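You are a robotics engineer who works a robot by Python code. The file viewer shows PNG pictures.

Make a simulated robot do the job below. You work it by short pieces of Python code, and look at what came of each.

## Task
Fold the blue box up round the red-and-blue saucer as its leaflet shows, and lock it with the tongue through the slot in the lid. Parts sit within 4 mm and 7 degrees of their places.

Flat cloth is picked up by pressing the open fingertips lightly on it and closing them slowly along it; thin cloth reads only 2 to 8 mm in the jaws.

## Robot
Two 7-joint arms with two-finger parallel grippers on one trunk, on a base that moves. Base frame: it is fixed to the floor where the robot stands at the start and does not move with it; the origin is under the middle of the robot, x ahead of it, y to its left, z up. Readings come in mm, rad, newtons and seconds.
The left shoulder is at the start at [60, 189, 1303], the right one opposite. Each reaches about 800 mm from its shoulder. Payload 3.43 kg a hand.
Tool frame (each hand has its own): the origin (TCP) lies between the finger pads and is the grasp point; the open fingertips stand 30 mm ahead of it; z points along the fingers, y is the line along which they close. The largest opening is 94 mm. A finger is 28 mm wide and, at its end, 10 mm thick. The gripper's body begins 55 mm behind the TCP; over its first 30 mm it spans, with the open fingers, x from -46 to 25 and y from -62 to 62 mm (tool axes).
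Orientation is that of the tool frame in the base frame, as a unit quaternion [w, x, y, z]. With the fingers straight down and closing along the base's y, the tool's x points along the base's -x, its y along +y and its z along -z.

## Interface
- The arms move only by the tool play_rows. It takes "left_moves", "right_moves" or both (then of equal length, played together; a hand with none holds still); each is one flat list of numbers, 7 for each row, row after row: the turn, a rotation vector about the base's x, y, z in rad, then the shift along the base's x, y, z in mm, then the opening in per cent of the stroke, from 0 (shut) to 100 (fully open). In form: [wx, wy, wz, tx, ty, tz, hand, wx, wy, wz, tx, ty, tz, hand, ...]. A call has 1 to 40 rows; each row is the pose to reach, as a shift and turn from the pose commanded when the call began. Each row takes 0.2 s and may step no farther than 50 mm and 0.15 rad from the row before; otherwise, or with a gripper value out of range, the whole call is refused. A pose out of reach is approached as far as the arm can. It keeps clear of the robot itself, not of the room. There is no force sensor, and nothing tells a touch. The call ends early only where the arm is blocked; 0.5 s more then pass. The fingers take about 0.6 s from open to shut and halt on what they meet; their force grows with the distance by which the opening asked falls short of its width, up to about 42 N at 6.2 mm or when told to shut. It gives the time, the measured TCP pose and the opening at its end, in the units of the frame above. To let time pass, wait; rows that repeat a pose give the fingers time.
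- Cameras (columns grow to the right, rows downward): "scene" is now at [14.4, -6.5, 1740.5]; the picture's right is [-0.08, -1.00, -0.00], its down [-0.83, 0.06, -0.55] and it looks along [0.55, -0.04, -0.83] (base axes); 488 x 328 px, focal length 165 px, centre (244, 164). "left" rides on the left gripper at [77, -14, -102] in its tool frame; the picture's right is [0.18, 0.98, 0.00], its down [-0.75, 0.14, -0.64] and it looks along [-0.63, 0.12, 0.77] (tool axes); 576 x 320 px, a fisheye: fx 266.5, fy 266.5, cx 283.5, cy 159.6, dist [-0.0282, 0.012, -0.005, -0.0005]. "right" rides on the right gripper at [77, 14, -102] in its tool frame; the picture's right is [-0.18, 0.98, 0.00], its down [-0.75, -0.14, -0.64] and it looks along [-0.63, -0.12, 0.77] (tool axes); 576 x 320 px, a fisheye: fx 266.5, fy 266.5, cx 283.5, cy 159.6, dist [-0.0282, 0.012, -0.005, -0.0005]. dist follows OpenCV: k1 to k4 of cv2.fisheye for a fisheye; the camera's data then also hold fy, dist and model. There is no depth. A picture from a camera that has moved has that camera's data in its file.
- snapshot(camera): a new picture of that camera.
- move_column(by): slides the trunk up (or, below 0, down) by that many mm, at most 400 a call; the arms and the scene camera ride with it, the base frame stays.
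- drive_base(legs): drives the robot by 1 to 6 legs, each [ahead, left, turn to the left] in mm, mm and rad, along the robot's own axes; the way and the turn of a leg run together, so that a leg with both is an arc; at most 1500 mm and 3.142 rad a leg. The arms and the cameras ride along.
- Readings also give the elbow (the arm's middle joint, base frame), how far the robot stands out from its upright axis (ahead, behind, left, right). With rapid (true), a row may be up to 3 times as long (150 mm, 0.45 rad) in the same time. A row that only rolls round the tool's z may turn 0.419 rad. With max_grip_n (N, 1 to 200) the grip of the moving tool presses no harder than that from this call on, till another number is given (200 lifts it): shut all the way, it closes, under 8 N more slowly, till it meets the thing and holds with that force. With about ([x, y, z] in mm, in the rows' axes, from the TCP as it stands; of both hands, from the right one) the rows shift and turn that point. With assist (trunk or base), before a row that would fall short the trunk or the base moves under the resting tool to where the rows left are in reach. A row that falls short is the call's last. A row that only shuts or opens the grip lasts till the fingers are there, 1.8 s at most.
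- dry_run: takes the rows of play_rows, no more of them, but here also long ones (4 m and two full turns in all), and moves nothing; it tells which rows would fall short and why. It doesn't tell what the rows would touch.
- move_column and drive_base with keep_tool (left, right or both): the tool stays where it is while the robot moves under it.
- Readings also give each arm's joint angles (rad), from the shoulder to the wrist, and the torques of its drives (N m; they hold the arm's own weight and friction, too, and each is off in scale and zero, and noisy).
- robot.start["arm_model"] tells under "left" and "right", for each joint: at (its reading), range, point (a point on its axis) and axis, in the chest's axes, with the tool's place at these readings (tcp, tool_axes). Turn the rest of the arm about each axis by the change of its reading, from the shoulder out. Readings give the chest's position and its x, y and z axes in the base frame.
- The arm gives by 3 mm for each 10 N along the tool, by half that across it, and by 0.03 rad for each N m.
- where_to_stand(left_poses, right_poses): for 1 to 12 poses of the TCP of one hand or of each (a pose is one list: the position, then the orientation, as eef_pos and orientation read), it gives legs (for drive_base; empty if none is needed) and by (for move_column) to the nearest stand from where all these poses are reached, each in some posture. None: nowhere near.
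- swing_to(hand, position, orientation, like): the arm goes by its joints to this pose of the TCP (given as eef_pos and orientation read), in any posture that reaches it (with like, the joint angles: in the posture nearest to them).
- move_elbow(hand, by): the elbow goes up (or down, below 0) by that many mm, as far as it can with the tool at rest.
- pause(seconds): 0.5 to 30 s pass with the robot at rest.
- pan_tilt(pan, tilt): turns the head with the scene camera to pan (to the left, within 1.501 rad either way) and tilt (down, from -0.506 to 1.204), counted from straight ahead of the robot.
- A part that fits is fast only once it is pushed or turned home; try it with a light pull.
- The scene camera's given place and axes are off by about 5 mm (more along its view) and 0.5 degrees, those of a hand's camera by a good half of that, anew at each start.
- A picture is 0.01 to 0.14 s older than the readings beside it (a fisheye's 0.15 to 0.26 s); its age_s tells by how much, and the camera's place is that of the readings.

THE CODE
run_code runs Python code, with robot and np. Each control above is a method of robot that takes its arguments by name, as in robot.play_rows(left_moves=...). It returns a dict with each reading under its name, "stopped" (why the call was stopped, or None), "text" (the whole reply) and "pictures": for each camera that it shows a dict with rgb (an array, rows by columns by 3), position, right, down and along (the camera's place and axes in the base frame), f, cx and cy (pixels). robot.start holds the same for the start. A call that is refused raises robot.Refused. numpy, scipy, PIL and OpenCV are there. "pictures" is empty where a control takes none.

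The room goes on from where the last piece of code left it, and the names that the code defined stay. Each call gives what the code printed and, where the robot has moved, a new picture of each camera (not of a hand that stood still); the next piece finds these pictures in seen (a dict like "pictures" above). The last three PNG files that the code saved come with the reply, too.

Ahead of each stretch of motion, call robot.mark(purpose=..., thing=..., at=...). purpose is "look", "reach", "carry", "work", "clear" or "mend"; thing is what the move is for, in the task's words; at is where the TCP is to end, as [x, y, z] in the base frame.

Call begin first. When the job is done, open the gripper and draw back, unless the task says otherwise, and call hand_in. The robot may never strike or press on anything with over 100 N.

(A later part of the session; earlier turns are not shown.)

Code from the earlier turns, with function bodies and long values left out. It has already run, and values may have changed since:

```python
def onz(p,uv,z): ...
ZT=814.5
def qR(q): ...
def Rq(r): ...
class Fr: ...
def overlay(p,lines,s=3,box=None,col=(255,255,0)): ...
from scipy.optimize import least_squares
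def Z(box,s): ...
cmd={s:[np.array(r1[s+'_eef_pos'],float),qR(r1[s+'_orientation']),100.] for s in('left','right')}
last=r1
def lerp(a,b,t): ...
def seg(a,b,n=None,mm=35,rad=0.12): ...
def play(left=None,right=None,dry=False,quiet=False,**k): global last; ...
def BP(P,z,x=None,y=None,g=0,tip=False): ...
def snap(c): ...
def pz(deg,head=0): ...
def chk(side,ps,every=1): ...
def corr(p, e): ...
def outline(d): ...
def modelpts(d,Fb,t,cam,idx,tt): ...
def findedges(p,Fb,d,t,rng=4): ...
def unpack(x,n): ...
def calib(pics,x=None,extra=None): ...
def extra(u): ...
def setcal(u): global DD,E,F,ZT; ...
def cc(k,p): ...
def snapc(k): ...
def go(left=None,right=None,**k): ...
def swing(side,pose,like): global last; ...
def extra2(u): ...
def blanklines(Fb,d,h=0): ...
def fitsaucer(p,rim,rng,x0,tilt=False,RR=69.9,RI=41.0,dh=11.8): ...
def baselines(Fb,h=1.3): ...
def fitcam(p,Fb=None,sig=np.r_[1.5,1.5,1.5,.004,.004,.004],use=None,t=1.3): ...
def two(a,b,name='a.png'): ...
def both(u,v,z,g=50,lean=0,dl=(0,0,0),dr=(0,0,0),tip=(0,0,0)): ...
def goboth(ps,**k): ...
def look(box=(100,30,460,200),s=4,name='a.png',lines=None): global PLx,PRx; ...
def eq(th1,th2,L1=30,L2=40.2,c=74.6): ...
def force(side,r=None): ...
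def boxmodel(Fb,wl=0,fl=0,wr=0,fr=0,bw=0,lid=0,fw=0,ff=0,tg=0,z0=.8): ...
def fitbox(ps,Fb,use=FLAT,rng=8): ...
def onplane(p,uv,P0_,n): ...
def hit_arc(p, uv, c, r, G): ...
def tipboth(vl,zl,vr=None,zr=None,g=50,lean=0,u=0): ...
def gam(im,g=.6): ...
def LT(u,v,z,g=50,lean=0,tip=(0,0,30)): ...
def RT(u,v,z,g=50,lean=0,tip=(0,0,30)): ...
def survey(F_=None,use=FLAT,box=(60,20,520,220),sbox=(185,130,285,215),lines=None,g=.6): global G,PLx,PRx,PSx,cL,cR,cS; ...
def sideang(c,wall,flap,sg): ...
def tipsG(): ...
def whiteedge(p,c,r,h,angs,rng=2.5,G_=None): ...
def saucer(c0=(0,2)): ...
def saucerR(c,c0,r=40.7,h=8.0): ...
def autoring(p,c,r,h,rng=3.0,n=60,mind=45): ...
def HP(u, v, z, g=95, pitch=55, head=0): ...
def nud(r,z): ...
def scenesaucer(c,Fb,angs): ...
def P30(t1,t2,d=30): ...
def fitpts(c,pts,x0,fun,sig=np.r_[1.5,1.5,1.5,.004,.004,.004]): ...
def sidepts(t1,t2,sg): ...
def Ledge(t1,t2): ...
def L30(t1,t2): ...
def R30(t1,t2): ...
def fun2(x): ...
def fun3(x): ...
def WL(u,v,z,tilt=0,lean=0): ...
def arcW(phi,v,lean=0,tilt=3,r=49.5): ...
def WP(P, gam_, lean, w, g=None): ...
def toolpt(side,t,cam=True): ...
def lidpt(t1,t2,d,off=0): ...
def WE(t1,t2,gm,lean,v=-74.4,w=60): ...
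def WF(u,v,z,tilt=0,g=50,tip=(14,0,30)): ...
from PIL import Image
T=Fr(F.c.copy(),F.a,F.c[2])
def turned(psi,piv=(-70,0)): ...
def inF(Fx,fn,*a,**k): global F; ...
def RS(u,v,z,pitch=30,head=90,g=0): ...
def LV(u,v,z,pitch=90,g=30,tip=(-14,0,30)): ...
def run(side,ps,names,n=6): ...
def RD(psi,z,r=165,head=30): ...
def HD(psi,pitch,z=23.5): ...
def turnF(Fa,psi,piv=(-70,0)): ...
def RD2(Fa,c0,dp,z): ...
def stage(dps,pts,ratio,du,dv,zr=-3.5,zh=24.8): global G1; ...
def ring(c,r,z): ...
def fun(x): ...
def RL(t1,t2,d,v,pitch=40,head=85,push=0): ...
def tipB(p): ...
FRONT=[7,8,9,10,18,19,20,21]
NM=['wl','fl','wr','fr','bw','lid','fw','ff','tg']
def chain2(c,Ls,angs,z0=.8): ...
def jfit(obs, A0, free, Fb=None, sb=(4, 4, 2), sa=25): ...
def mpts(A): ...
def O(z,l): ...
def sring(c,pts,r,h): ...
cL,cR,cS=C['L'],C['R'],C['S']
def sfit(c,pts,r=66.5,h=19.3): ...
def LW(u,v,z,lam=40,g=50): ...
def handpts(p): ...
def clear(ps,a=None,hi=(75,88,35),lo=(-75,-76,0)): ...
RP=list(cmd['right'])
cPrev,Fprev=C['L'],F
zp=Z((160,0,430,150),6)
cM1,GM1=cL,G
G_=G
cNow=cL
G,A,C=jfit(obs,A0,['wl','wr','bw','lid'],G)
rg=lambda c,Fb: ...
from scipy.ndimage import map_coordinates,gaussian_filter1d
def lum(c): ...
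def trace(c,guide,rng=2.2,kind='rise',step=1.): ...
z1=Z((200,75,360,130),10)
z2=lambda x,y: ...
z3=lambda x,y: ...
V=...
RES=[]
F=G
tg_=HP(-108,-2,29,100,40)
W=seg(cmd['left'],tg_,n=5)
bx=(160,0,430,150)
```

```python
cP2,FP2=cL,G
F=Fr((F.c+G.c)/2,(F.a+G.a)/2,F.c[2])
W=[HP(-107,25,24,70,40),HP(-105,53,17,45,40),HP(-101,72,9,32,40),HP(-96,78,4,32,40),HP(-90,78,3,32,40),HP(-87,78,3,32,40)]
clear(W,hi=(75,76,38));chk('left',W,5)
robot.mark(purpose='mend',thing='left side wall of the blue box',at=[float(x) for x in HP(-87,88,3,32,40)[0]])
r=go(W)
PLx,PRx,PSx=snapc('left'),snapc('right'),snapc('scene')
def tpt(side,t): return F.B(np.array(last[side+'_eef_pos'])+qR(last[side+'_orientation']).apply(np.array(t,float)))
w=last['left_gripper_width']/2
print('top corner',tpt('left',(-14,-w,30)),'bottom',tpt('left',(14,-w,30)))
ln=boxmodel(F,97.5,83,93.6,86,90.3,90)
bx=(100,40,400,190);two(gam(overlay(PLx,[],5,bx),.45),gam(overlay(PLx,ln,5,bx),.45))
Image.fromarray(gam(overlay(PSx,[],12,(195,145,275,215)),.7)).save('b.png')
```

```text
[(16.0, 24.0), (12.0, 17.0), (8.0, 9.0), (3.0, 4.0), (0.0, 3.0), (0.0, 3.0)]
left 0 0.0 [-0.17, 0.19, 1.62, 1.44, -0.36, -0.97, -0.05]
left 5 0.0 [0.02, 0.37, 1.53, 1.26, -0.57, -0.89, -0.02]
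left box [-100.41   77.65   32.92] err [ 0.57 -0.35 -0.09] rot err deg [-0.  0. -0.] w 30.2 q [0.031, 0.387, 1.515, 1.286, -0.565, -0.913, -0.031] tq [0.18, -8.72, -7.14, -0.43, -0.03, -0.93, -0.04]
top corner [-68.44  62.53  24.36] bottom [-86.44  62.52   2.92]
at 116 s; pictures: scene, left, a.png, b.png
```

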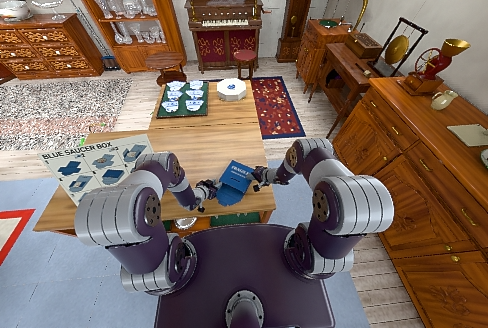

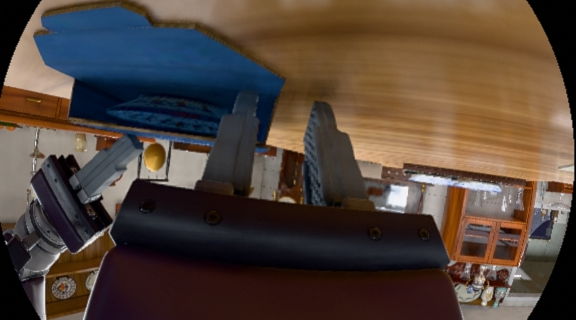

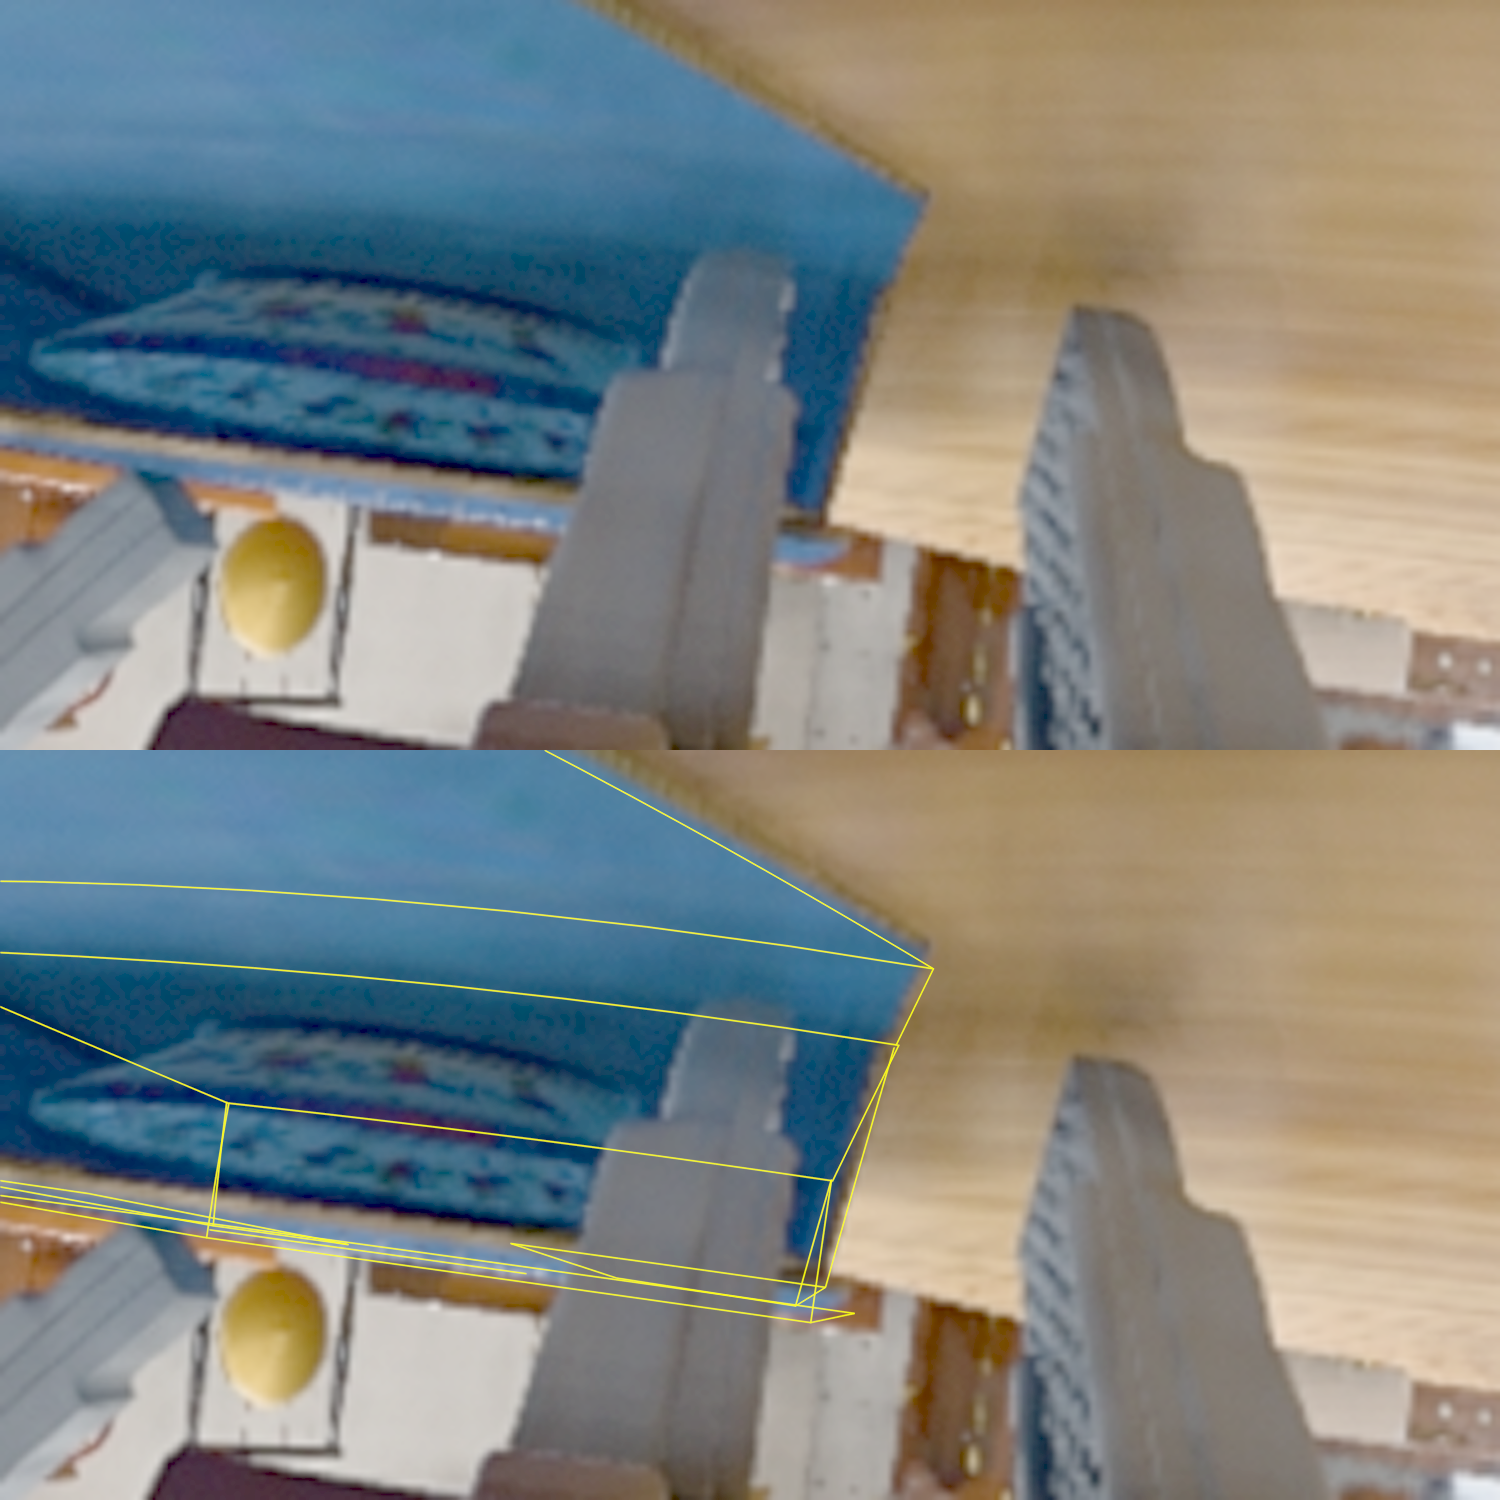

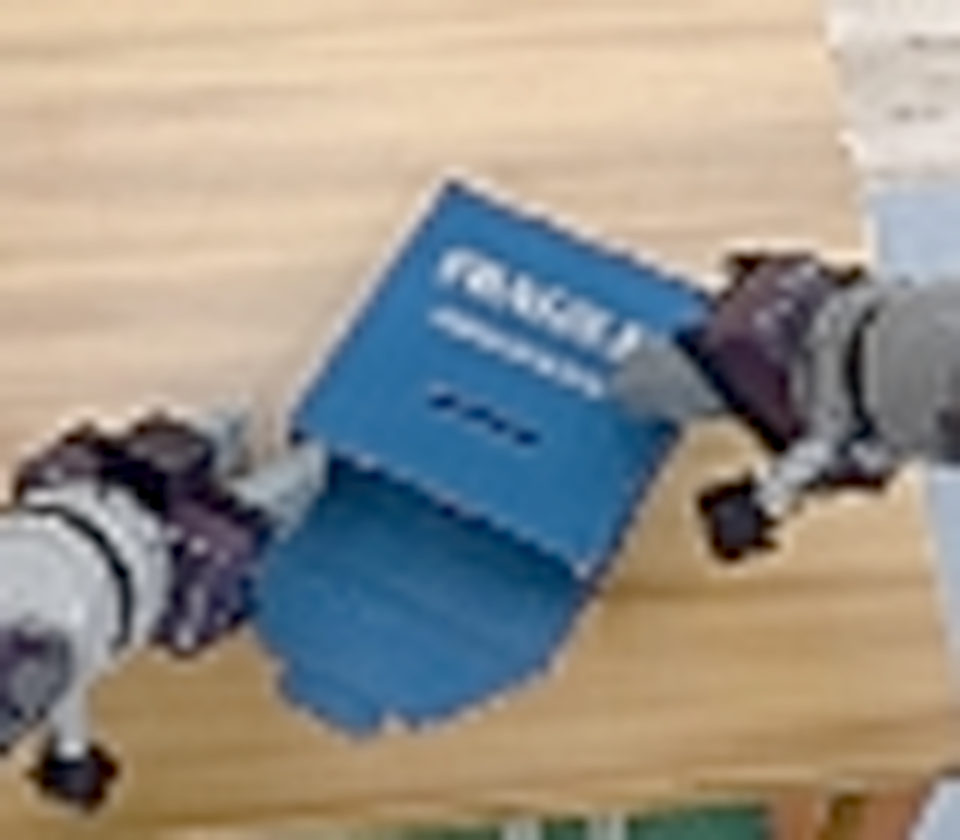

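```python
W=[HP(-87.2,82,2,32,40),HP(-87.2,86,2,32,40),HP(-87.2,89,2,32,40)]
r=go(W)
PLx,PRx,PSx=snapc('left'),snapc('right'),snapc('scene')
w=last['left_gripper_width']/2
print('top corner',tpt('left',(-14,-w,30)),'bottom',tpt('left',(14,-w,30)))
ln=boxmodel(F,91,89,93.6,86,90.3,90)
bx=(100,40,400,190);two(gam(overlay(PLx,[],5,bx),.45),gam(overlay(PLx,ln,5,bx),.45))
Image.fromarray(gam(overlay(PRx,ln,4,(140,0,420,190)),.6)).save('b.png')
```

```text
left box [-99.51  88.15  32.72] err [ 1.67 -0.85  0.71] rot err deg [-0.2 -0.1 -0.1] w 30.5 q [0.07, 0.407, 1.496, 1.272, -0.611, -0.901, -0.021] tq [0.98, -7.92, -6.99, -0.97, 0.3, -0.57, -0.06]
top corner [-67.55  72.81  24.26] bottom [-85.52  72.75   2.79]
at 117 s; pictures: scene, left, a.png, b.png
```

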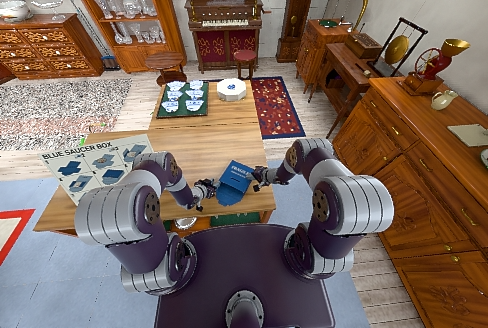

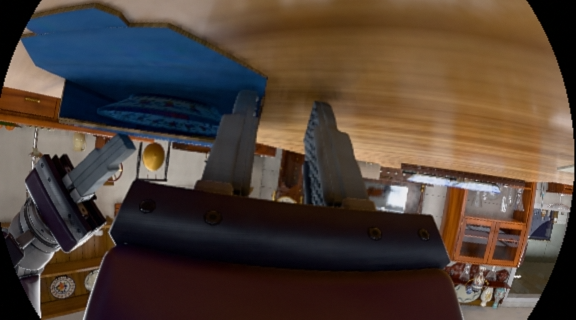

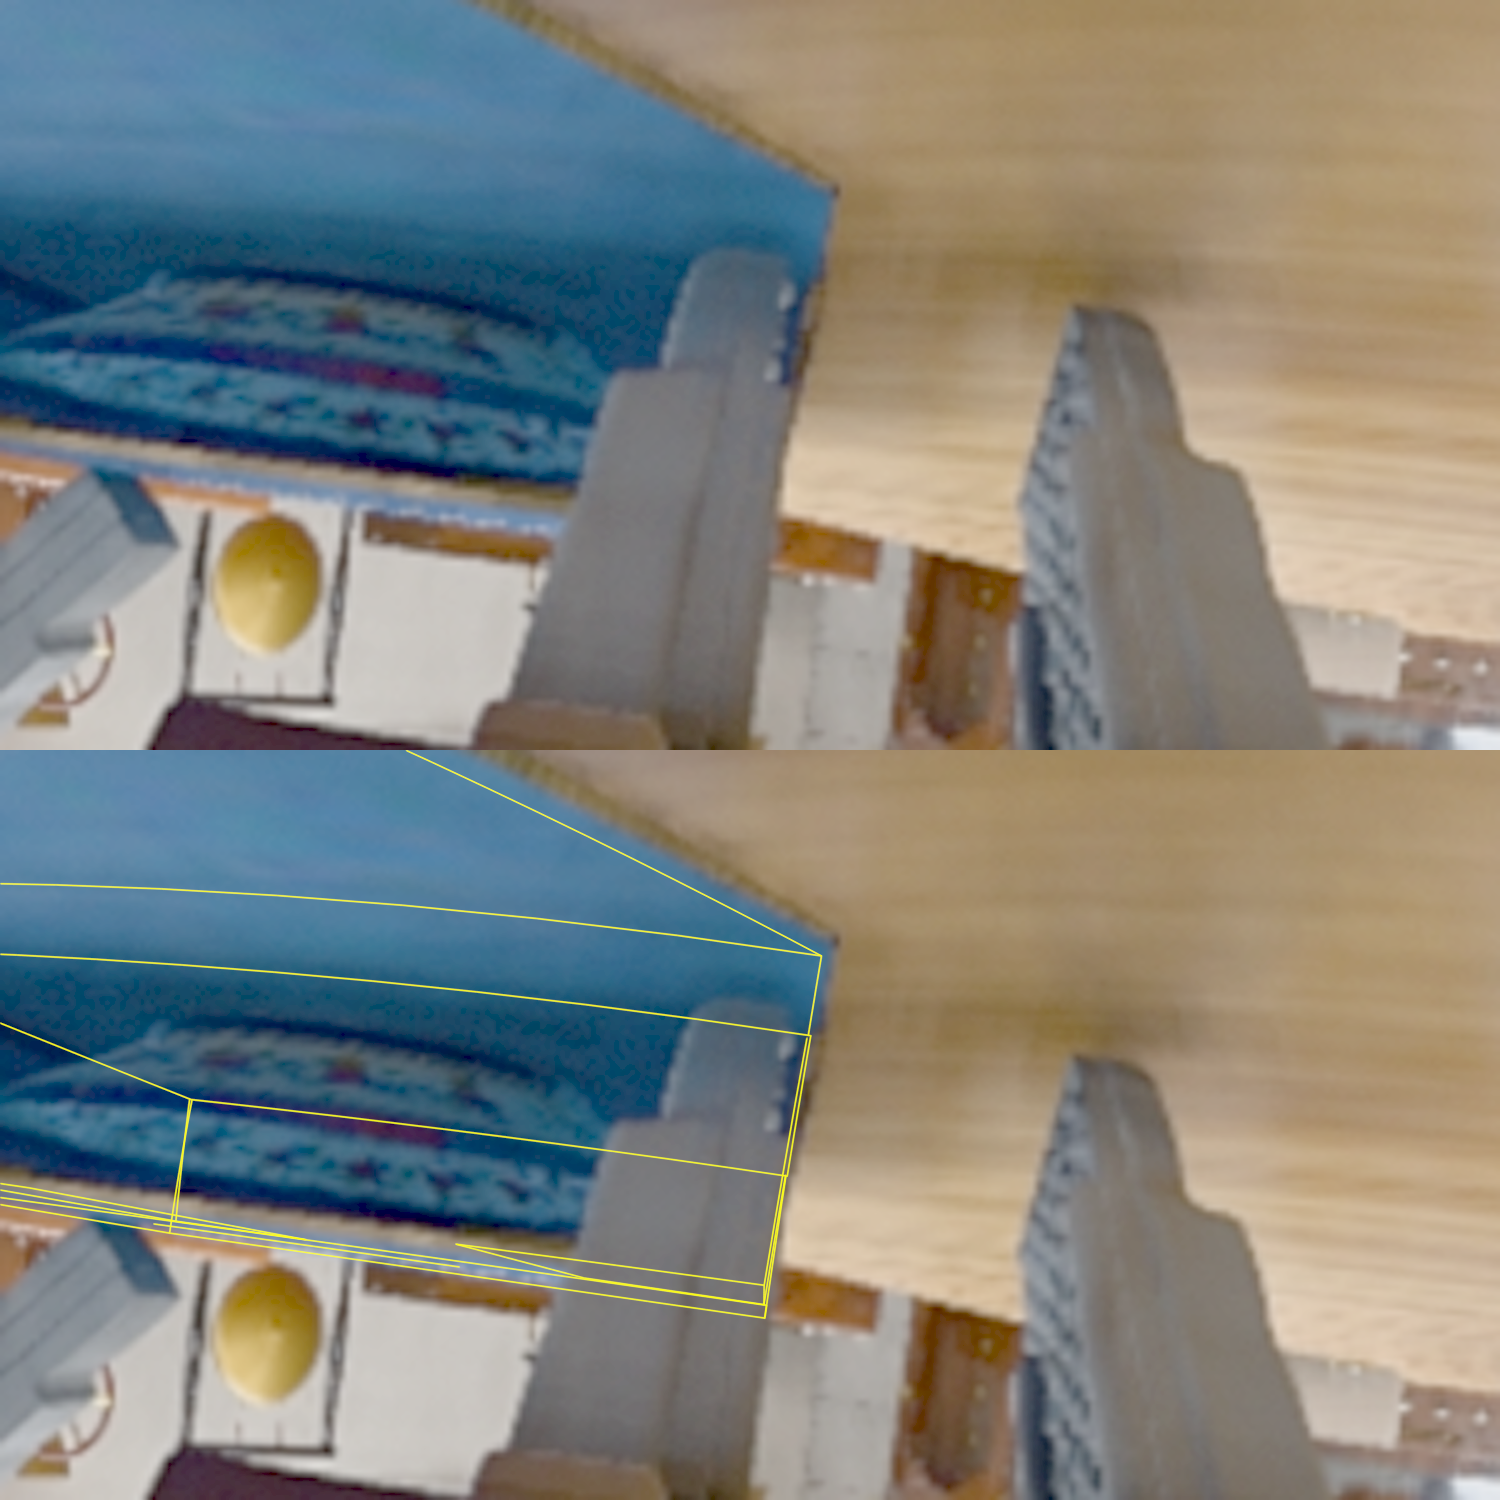

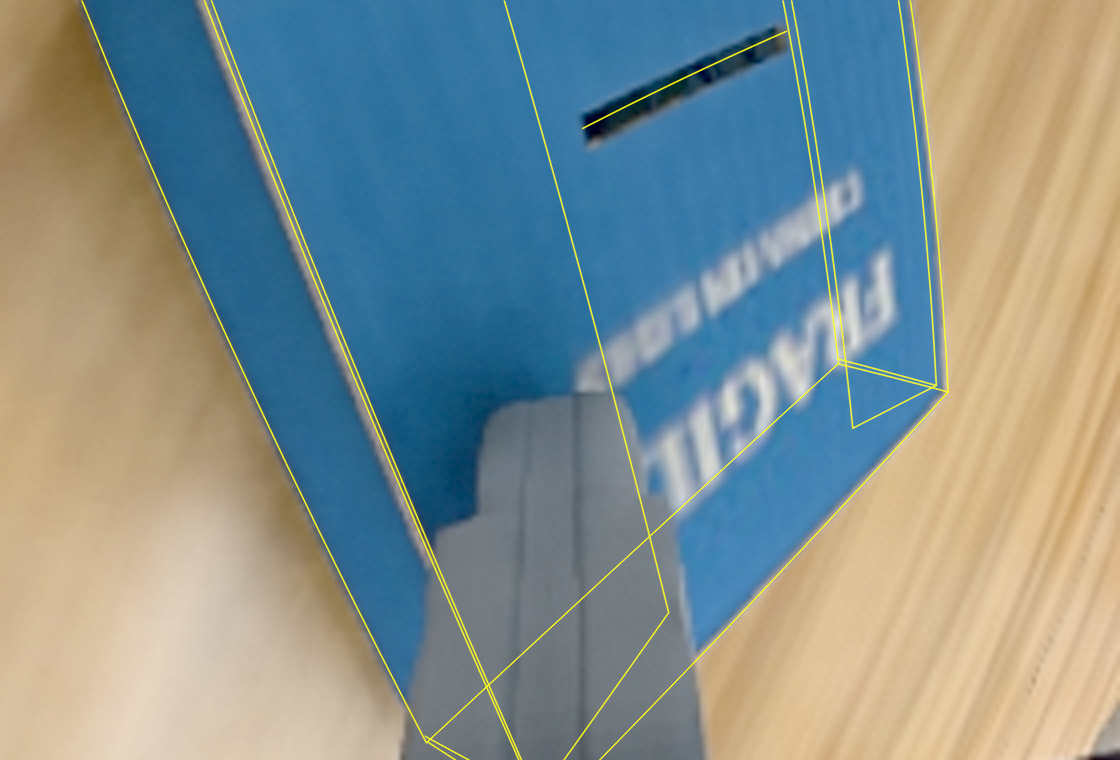

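```python
c0=cmd['left']
w1=HP(-93,86,4,32,40);w2=HP(-108,82,13,25,42)
pre=LV(-175,2,12,90,g=0)
W=seg(w2,pre,n=8)
for i,w in enumerate(W):
    t=(i+1)/8;w[0]=w[0]+F.D((0,0,12*np.sin(np.pi*t)));w[2]=max(0,25-9*(i+1))
W=[w1,w2]+W+[LV(-175,2,4,90,g=0)]
clear(W,hi=(75,76,38));chk('left',W,1)
Rh=[lerp(cmd['right'],RP,.5),RP]
r=play(W,Rh,dry=True)
```

```text
[(0.0, 3.0), (5.0, 7.0), (17.0, 14.0), (27.0, 17.0), (37.0, 20.0), (48.0, 21.0), (59.0, 21.0), (70.0, 19.0), (81.0, 15.0), (90.0, 12.0), (85.0, 4.0)]
left 0 0.0 [0.07, 0.4, 1.51, 1.28, -0.61, -0.91, -0.03]
left 1 0.0 [0.08, 0.32, 1.51, 1.37, -0.61, -0.88, -0.04]
left 2 0.0 [0.02, 0.24, 1.48, 1.46, -0.56, -0.77, -0.03]
left 3 0.0 [-0.04, 0.18, 1.45, 1.54, -0.51, -0.64, -0.02]
left 4 0.0 [-0.1, 0.14, 1.41, 1.59, -0.46, -0.52, 0.01]
left 5 0.0 [-0.16, 0.12, 1.37, 1.62, -0.43, -0.39, 0.03]
left 6 0.0 [-0.22, 0.13, 1.32, 1.64, -0.4, -0.27, 0.06]
left 7 0.0 [-0.28, 0.17, 1.27, 1.65, -0.39, -0.15, 0.11]
left 8 0.0 [-0.33, 0.26, 1.16, 1.68, -0.4, -0.06, 0.17]
left 9 0.0 [-0.38, 0.31, 1.12, 1.66, -0.0, 0.06, -0.18]
left 10 0.0 [-0.38, 0.33, 1.13, 1.63, -0.0, 0.04, -0.18]
every row is in reach
at 117 s; pictures: scene
```

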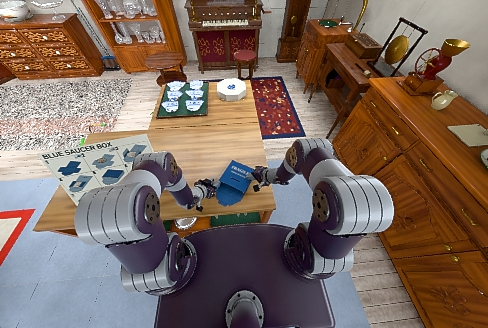

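```python
robot.mark(purpose='reach',thing='tongue of the blue box',at=[float(x) for x in LV(-170,2,0)[0]])
r=go(W,Rh)
survey(F,use=FRONT,box=(160,30,420,200),sbox=(190,125,290,210),lines=(91,89,93.6,86,90.3,90))
print(T.B(G.c),np.degrees(G.a-T.a))
print('face',toolpt('left',(-14,0,30)),'back',toolpt('left',(14,0,30)))
bx=(160,50,420,200);two(gam(overlay(cL,[],6,bx),.55),gam(overlay(cL,boxmodel(G,91,89,93.6,86,90.3,90),6,bx),.55))
```

```text
left box [-188.86    3.56   34.52] err [0.14 1.56 0.52] rot err deg [-0.2  0.1  0.2] w 0.0 q [-0.368, 0.41, 1.009, 1.728, -0.41, -0.003, 0.229] tq [0.41, -8.75, -7.52, -0.25, -0.06, -0.09, -0.06]
right box [ 11.63 -73.36  61.02] err [-1.48  0.65  6.44] rot err deg [ 0.6  0.  -0.2] w 0.0 q [0.024, 0.302, 1.482, 1.152, 1.988, 0.71, -1.311] tq [0.75, -2.63, -3.83, -0.29, 0.0, -1.67, -0.04]
box shift [-2.31 -0.16] yaw deg -0.02 [18, 0, 13] rms 0.15
[-22.81 -41.99   0.  ] -32.96227686683245
face (array([-172.59,    3.61,    4.5 ]), array([-172.39,    3.72,    4.89])) back (array([-200.58,    3.51,    4.53]), array([-200.39,    3.62,    4.91]))
at 120 s; pictures: scene, left, b.png, a.png
```

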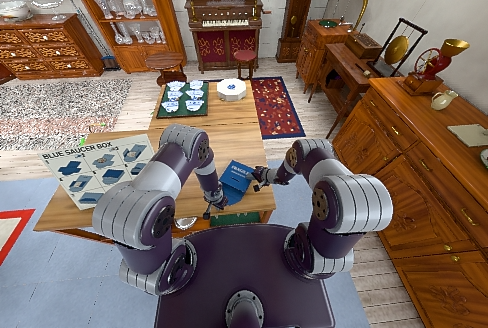

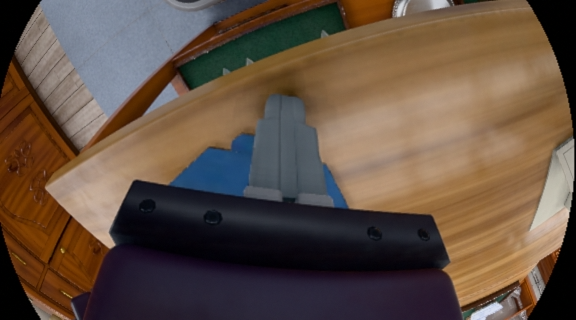

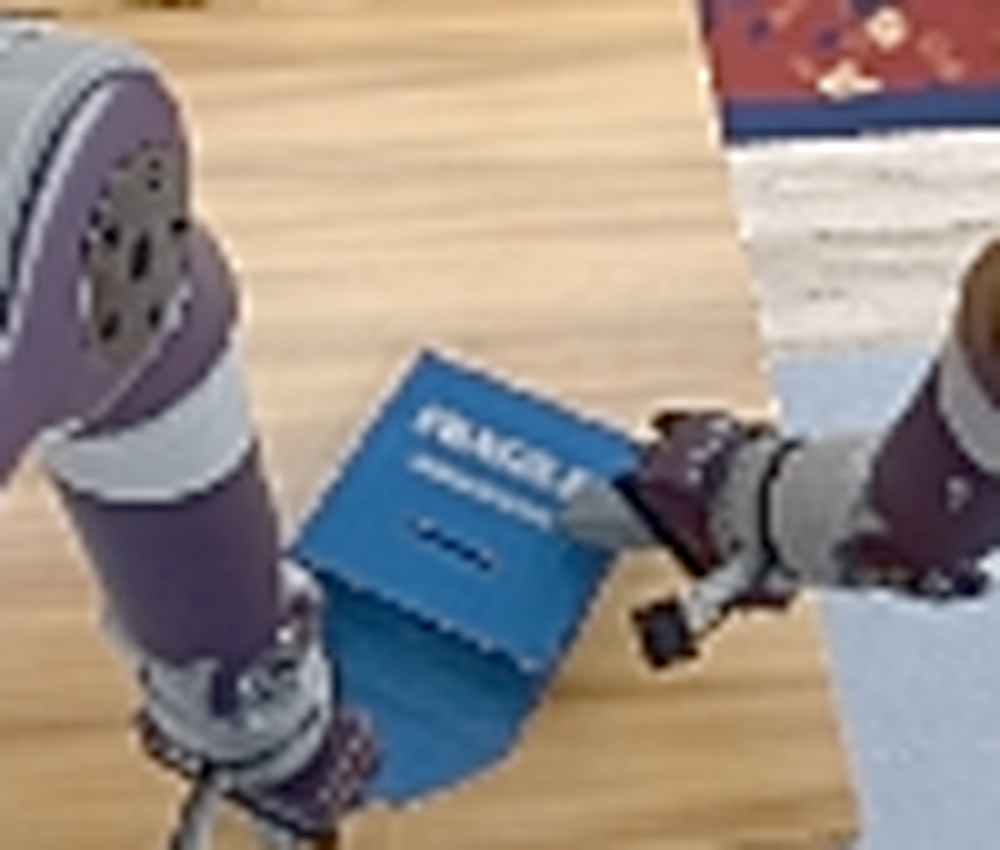

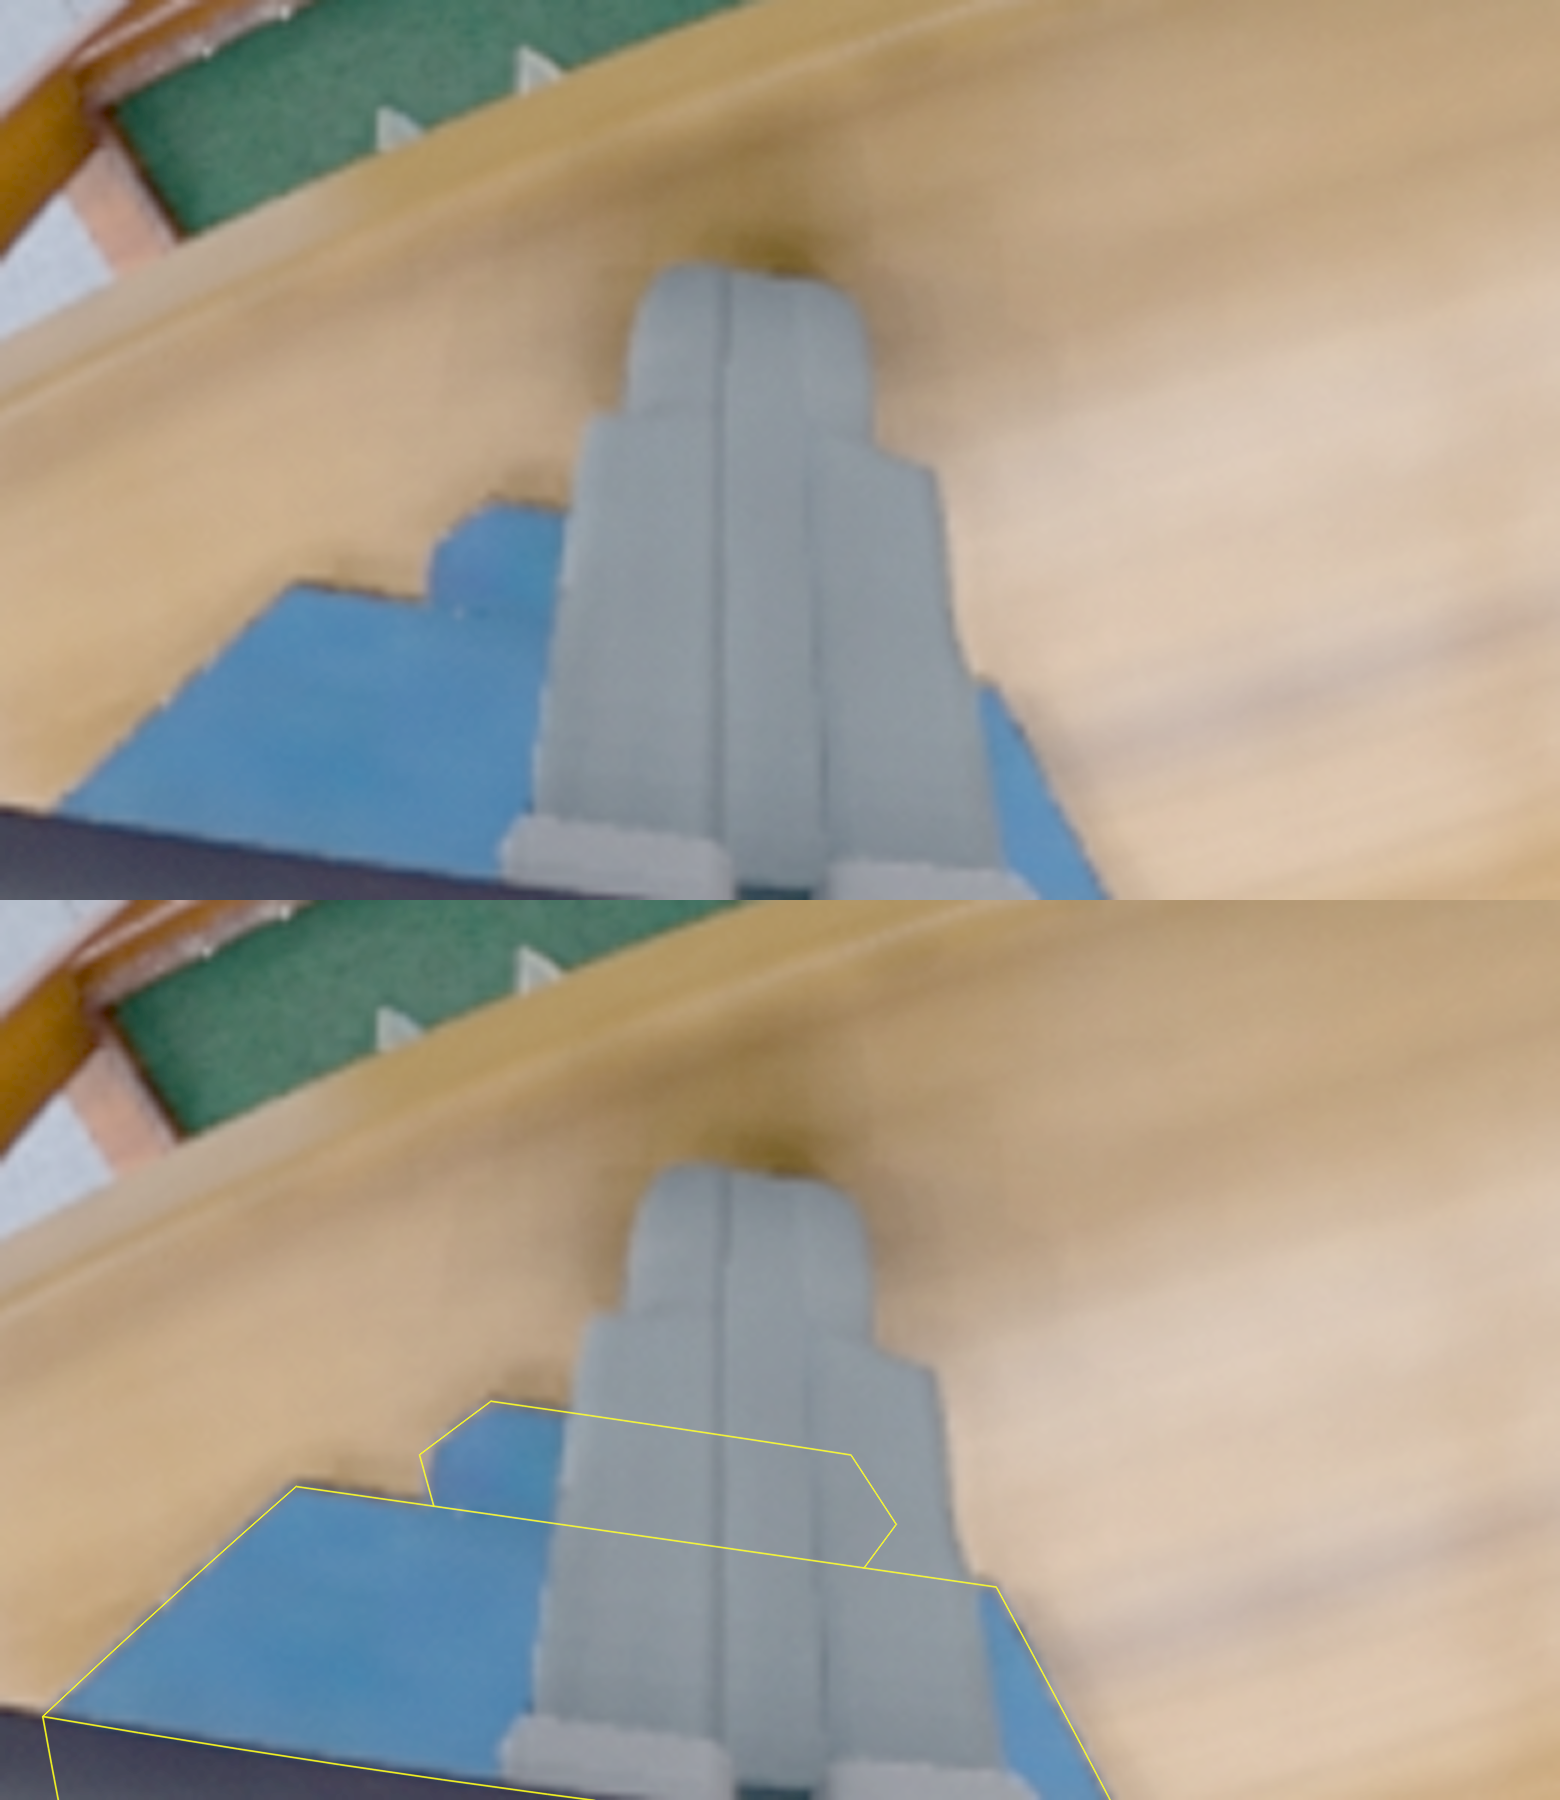

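```python
F=G
V0=2.
W=[LV(u,V0,z,90,g=0) for u,z in ((-173,0),(-171.5,-1.5),(-169.5,-1.5),(-167.6,-1.3),(-166.9,1.5),(-166,4.5),(-164.5,7),(-162,9),(-159,10),(-157.5,10))]
robot.mark(purpose='work',thing='tongue of the blue box',at=[float(x) for x in LV(-138,V0,6)[0]])
r=go(W)
PLx,PRx,PSx=snapc('left'),snapc('right'),snapc('scene')
print('face',tpt('left',(-14,0,30)))
bx=(160,50,420,200);two(gam(overlay(PLx,[],6,bx),.55),gam(overlay(PLx,boxmodel(F,91,89,93.6,86,90.3,90,0,0,78),6,bx),.55))
Image.fromarray(gam(overlay(PSx,[],12,(195,145,275,215)),.7)).save('b.png')
```

```text
left box [-171.1     0.39   41.02] err [ 0.4  -1.61  1.02] rot err deg [-0.2  0.1  0.2] w 0.0 q [-0.382, 0.511, 0.827, 1.808, -0.403, -0.003, 0.237] tq [0.78, -10.0, -7.06, -0.17, -0.09, -0.13, -0.05]
face [-157.13    0.36   11.  ]
at 122 s; pictures: scene, left, a.png, b.png
```

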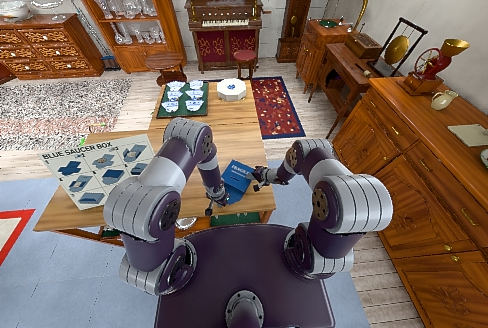

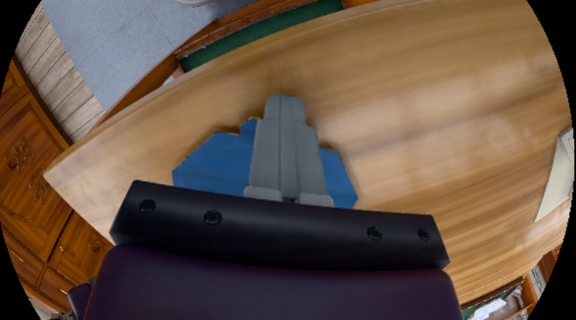

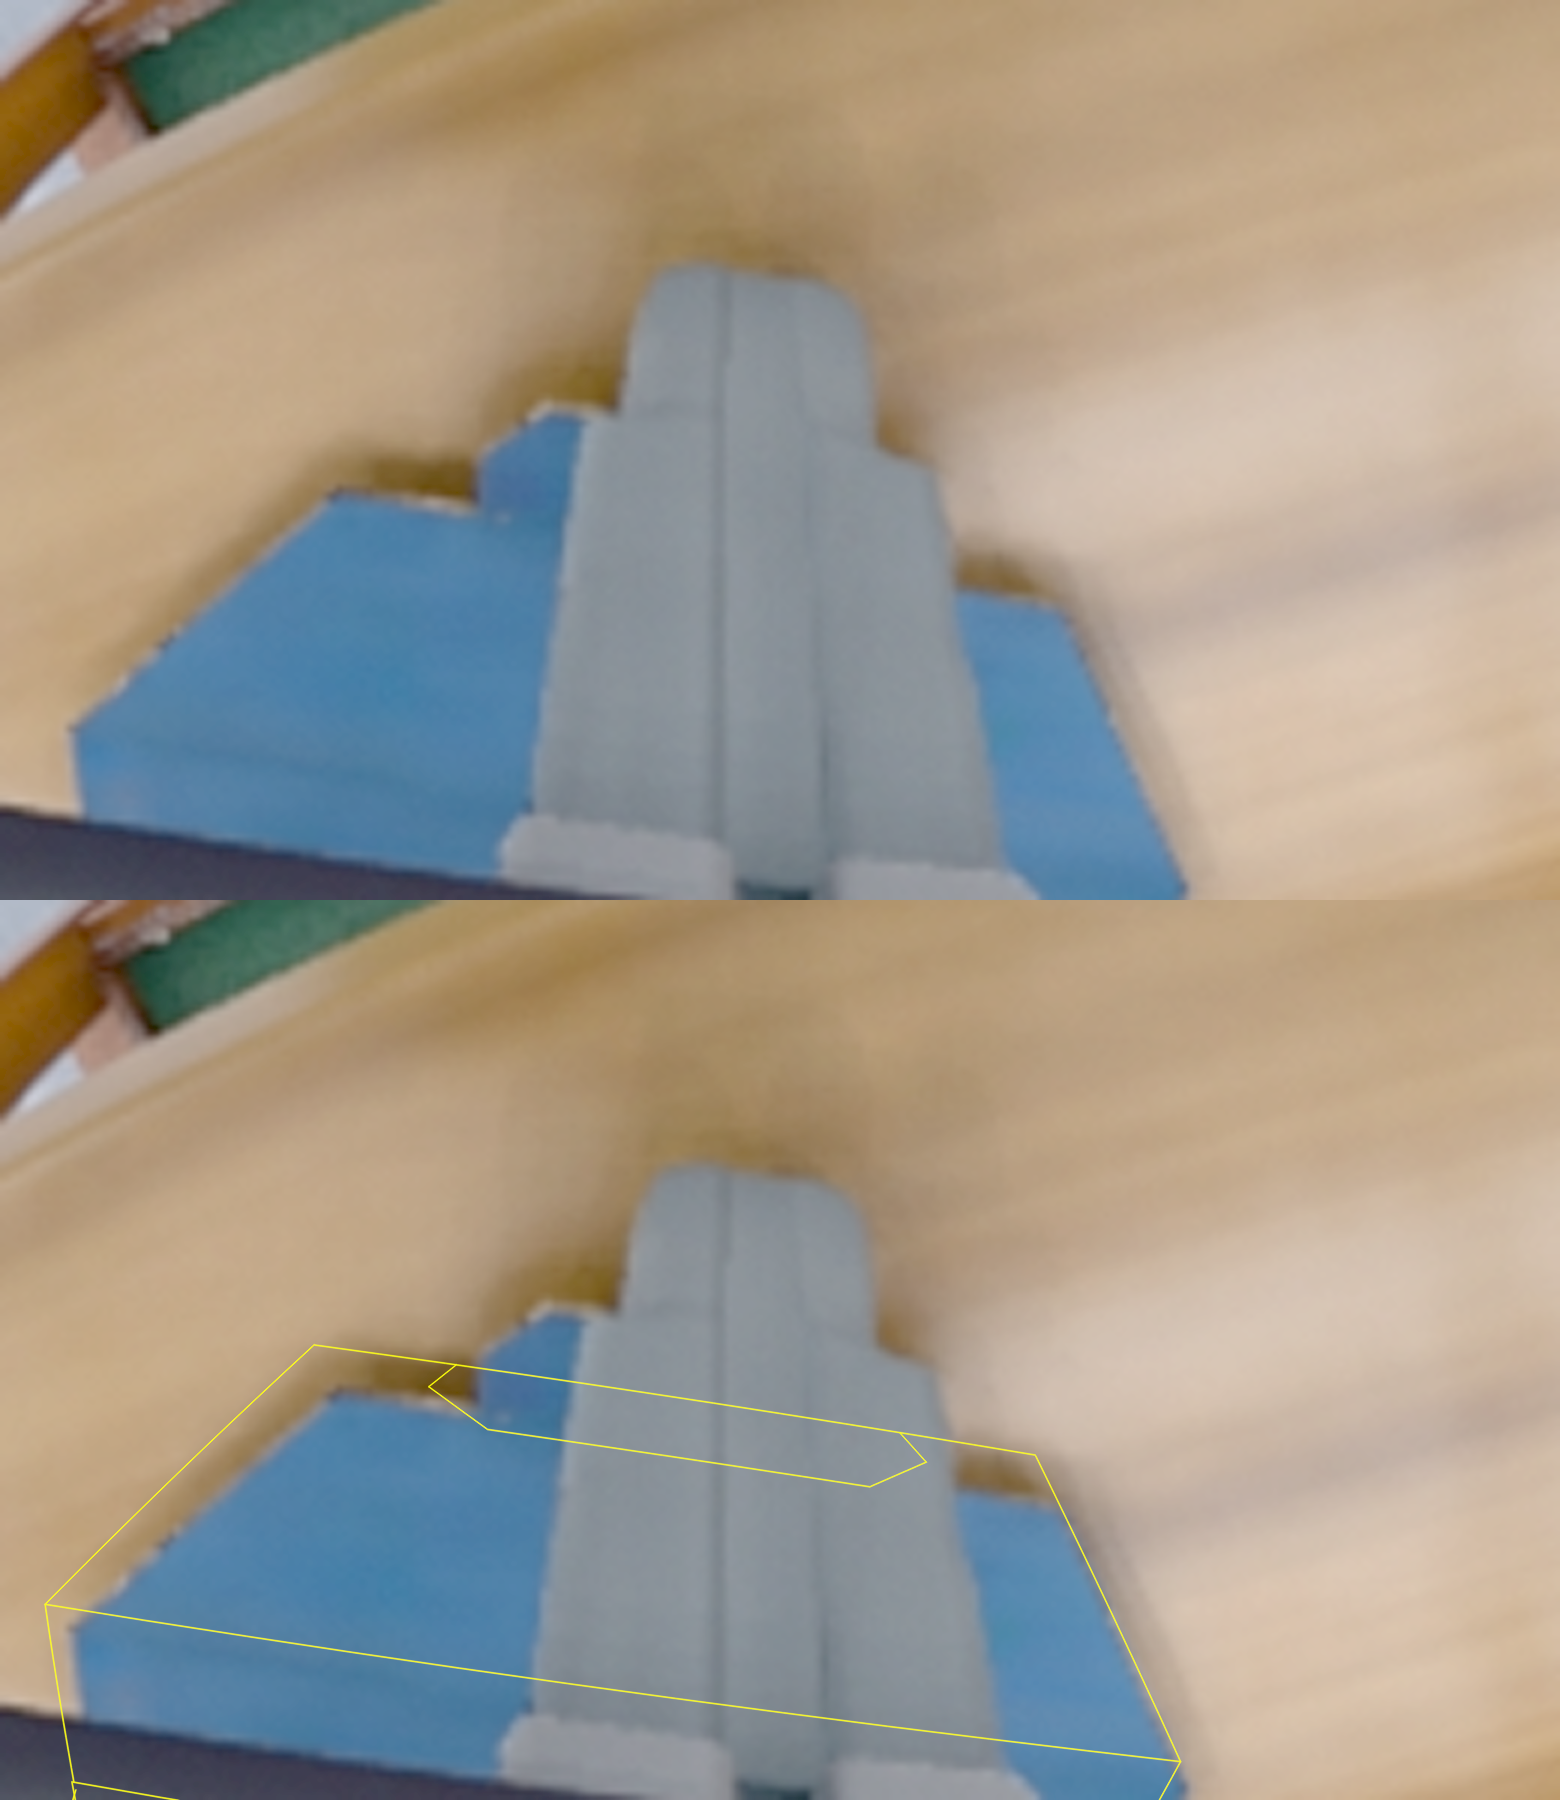

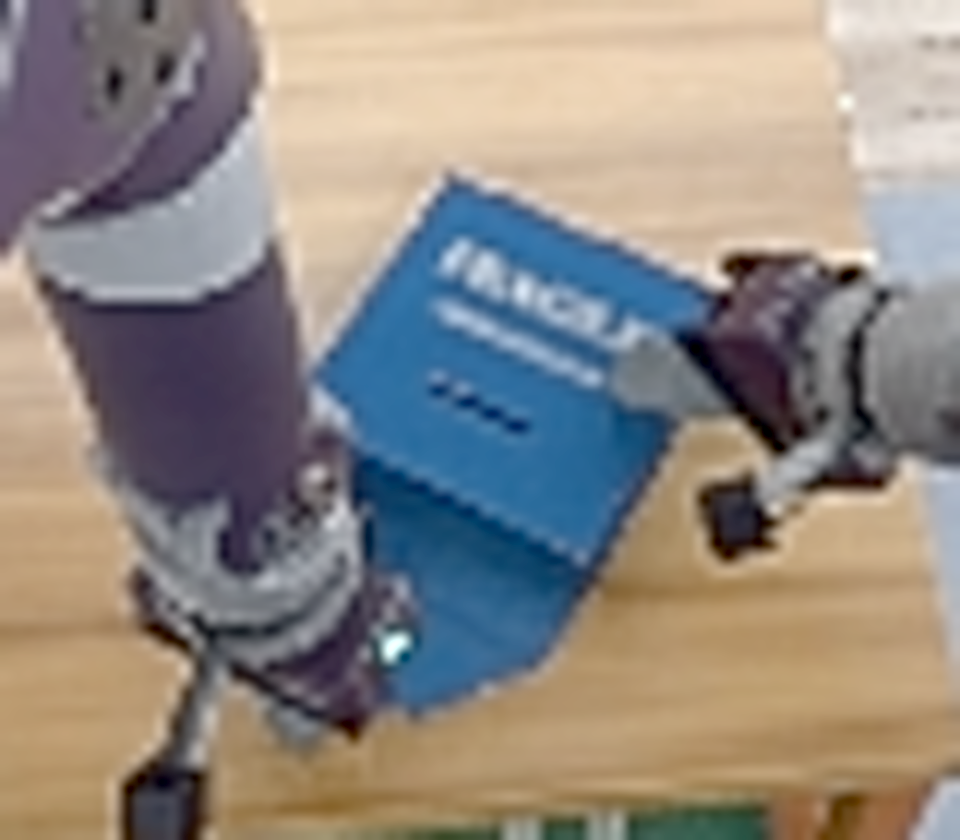

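```python
zl=Z(bx,6);za=Z((60,0,520,220),3)
Image.fromarray(gam(overlay(PRx,boxmodel(F,91,89,93.6,86,90.3,90),5,(140,0,400,190)),.6)).save('b.png')
obs={'L':O(zl,[('r_fw1',(72,729)),('l_fw1',(1190,888)),('r_fe',(334,492)),('l_fe',(1066,610)),('r_t1',(545,408)),(('r_fe','l_fe'),(470,513)),(('r_fw1','r_fw0'),(82,805))])}
A0=dict(wl=91,fl=89,wr=93,fr=88,bw=90.3,lid=90,fw=0,ff=0,tg=0)
G,A,C=jfit(obs,A0,['fw','ff','tg'],F)
cL=C['L'];print('face',toolpt('left',(-14,0,30)))
G,A,C=jfit(obs,A0,['tg'],F)
cL=C['L'];print('face',toolpt('left',(-14,0,30)))
two(gam(overlay(PLx,[],9,(190,90,370,170)),.55),gam(overlay(cL,boxmodel(G,*[A[k] for k in NM]),9,(190,90,370,170)),.55))
```

```text
shift [ 2.84  2.18 -0.46] +- [1.51 1.55 0.34] {'fw': (2.0, 2.6), 'ff': (2.2, 2.9), 'tg': (-0.3, 3.5)} rms 0.57 max 0.9 4
face (array([-159.95,   -3.11,   11.  ]), array([-160.15,   -3.38,   11.17]))
shift [ 4.78  2.7  -0.23] +- [1.63 1.65 0.39] {'tg': (5.0, 3.5)} rms 1.55 max 3.2 6
face (array([-161.9,   -3. ,   11. ]), array([-162.24,   -3.32,   10.19]))
at 122 s; pictures: b.png, a.png
```

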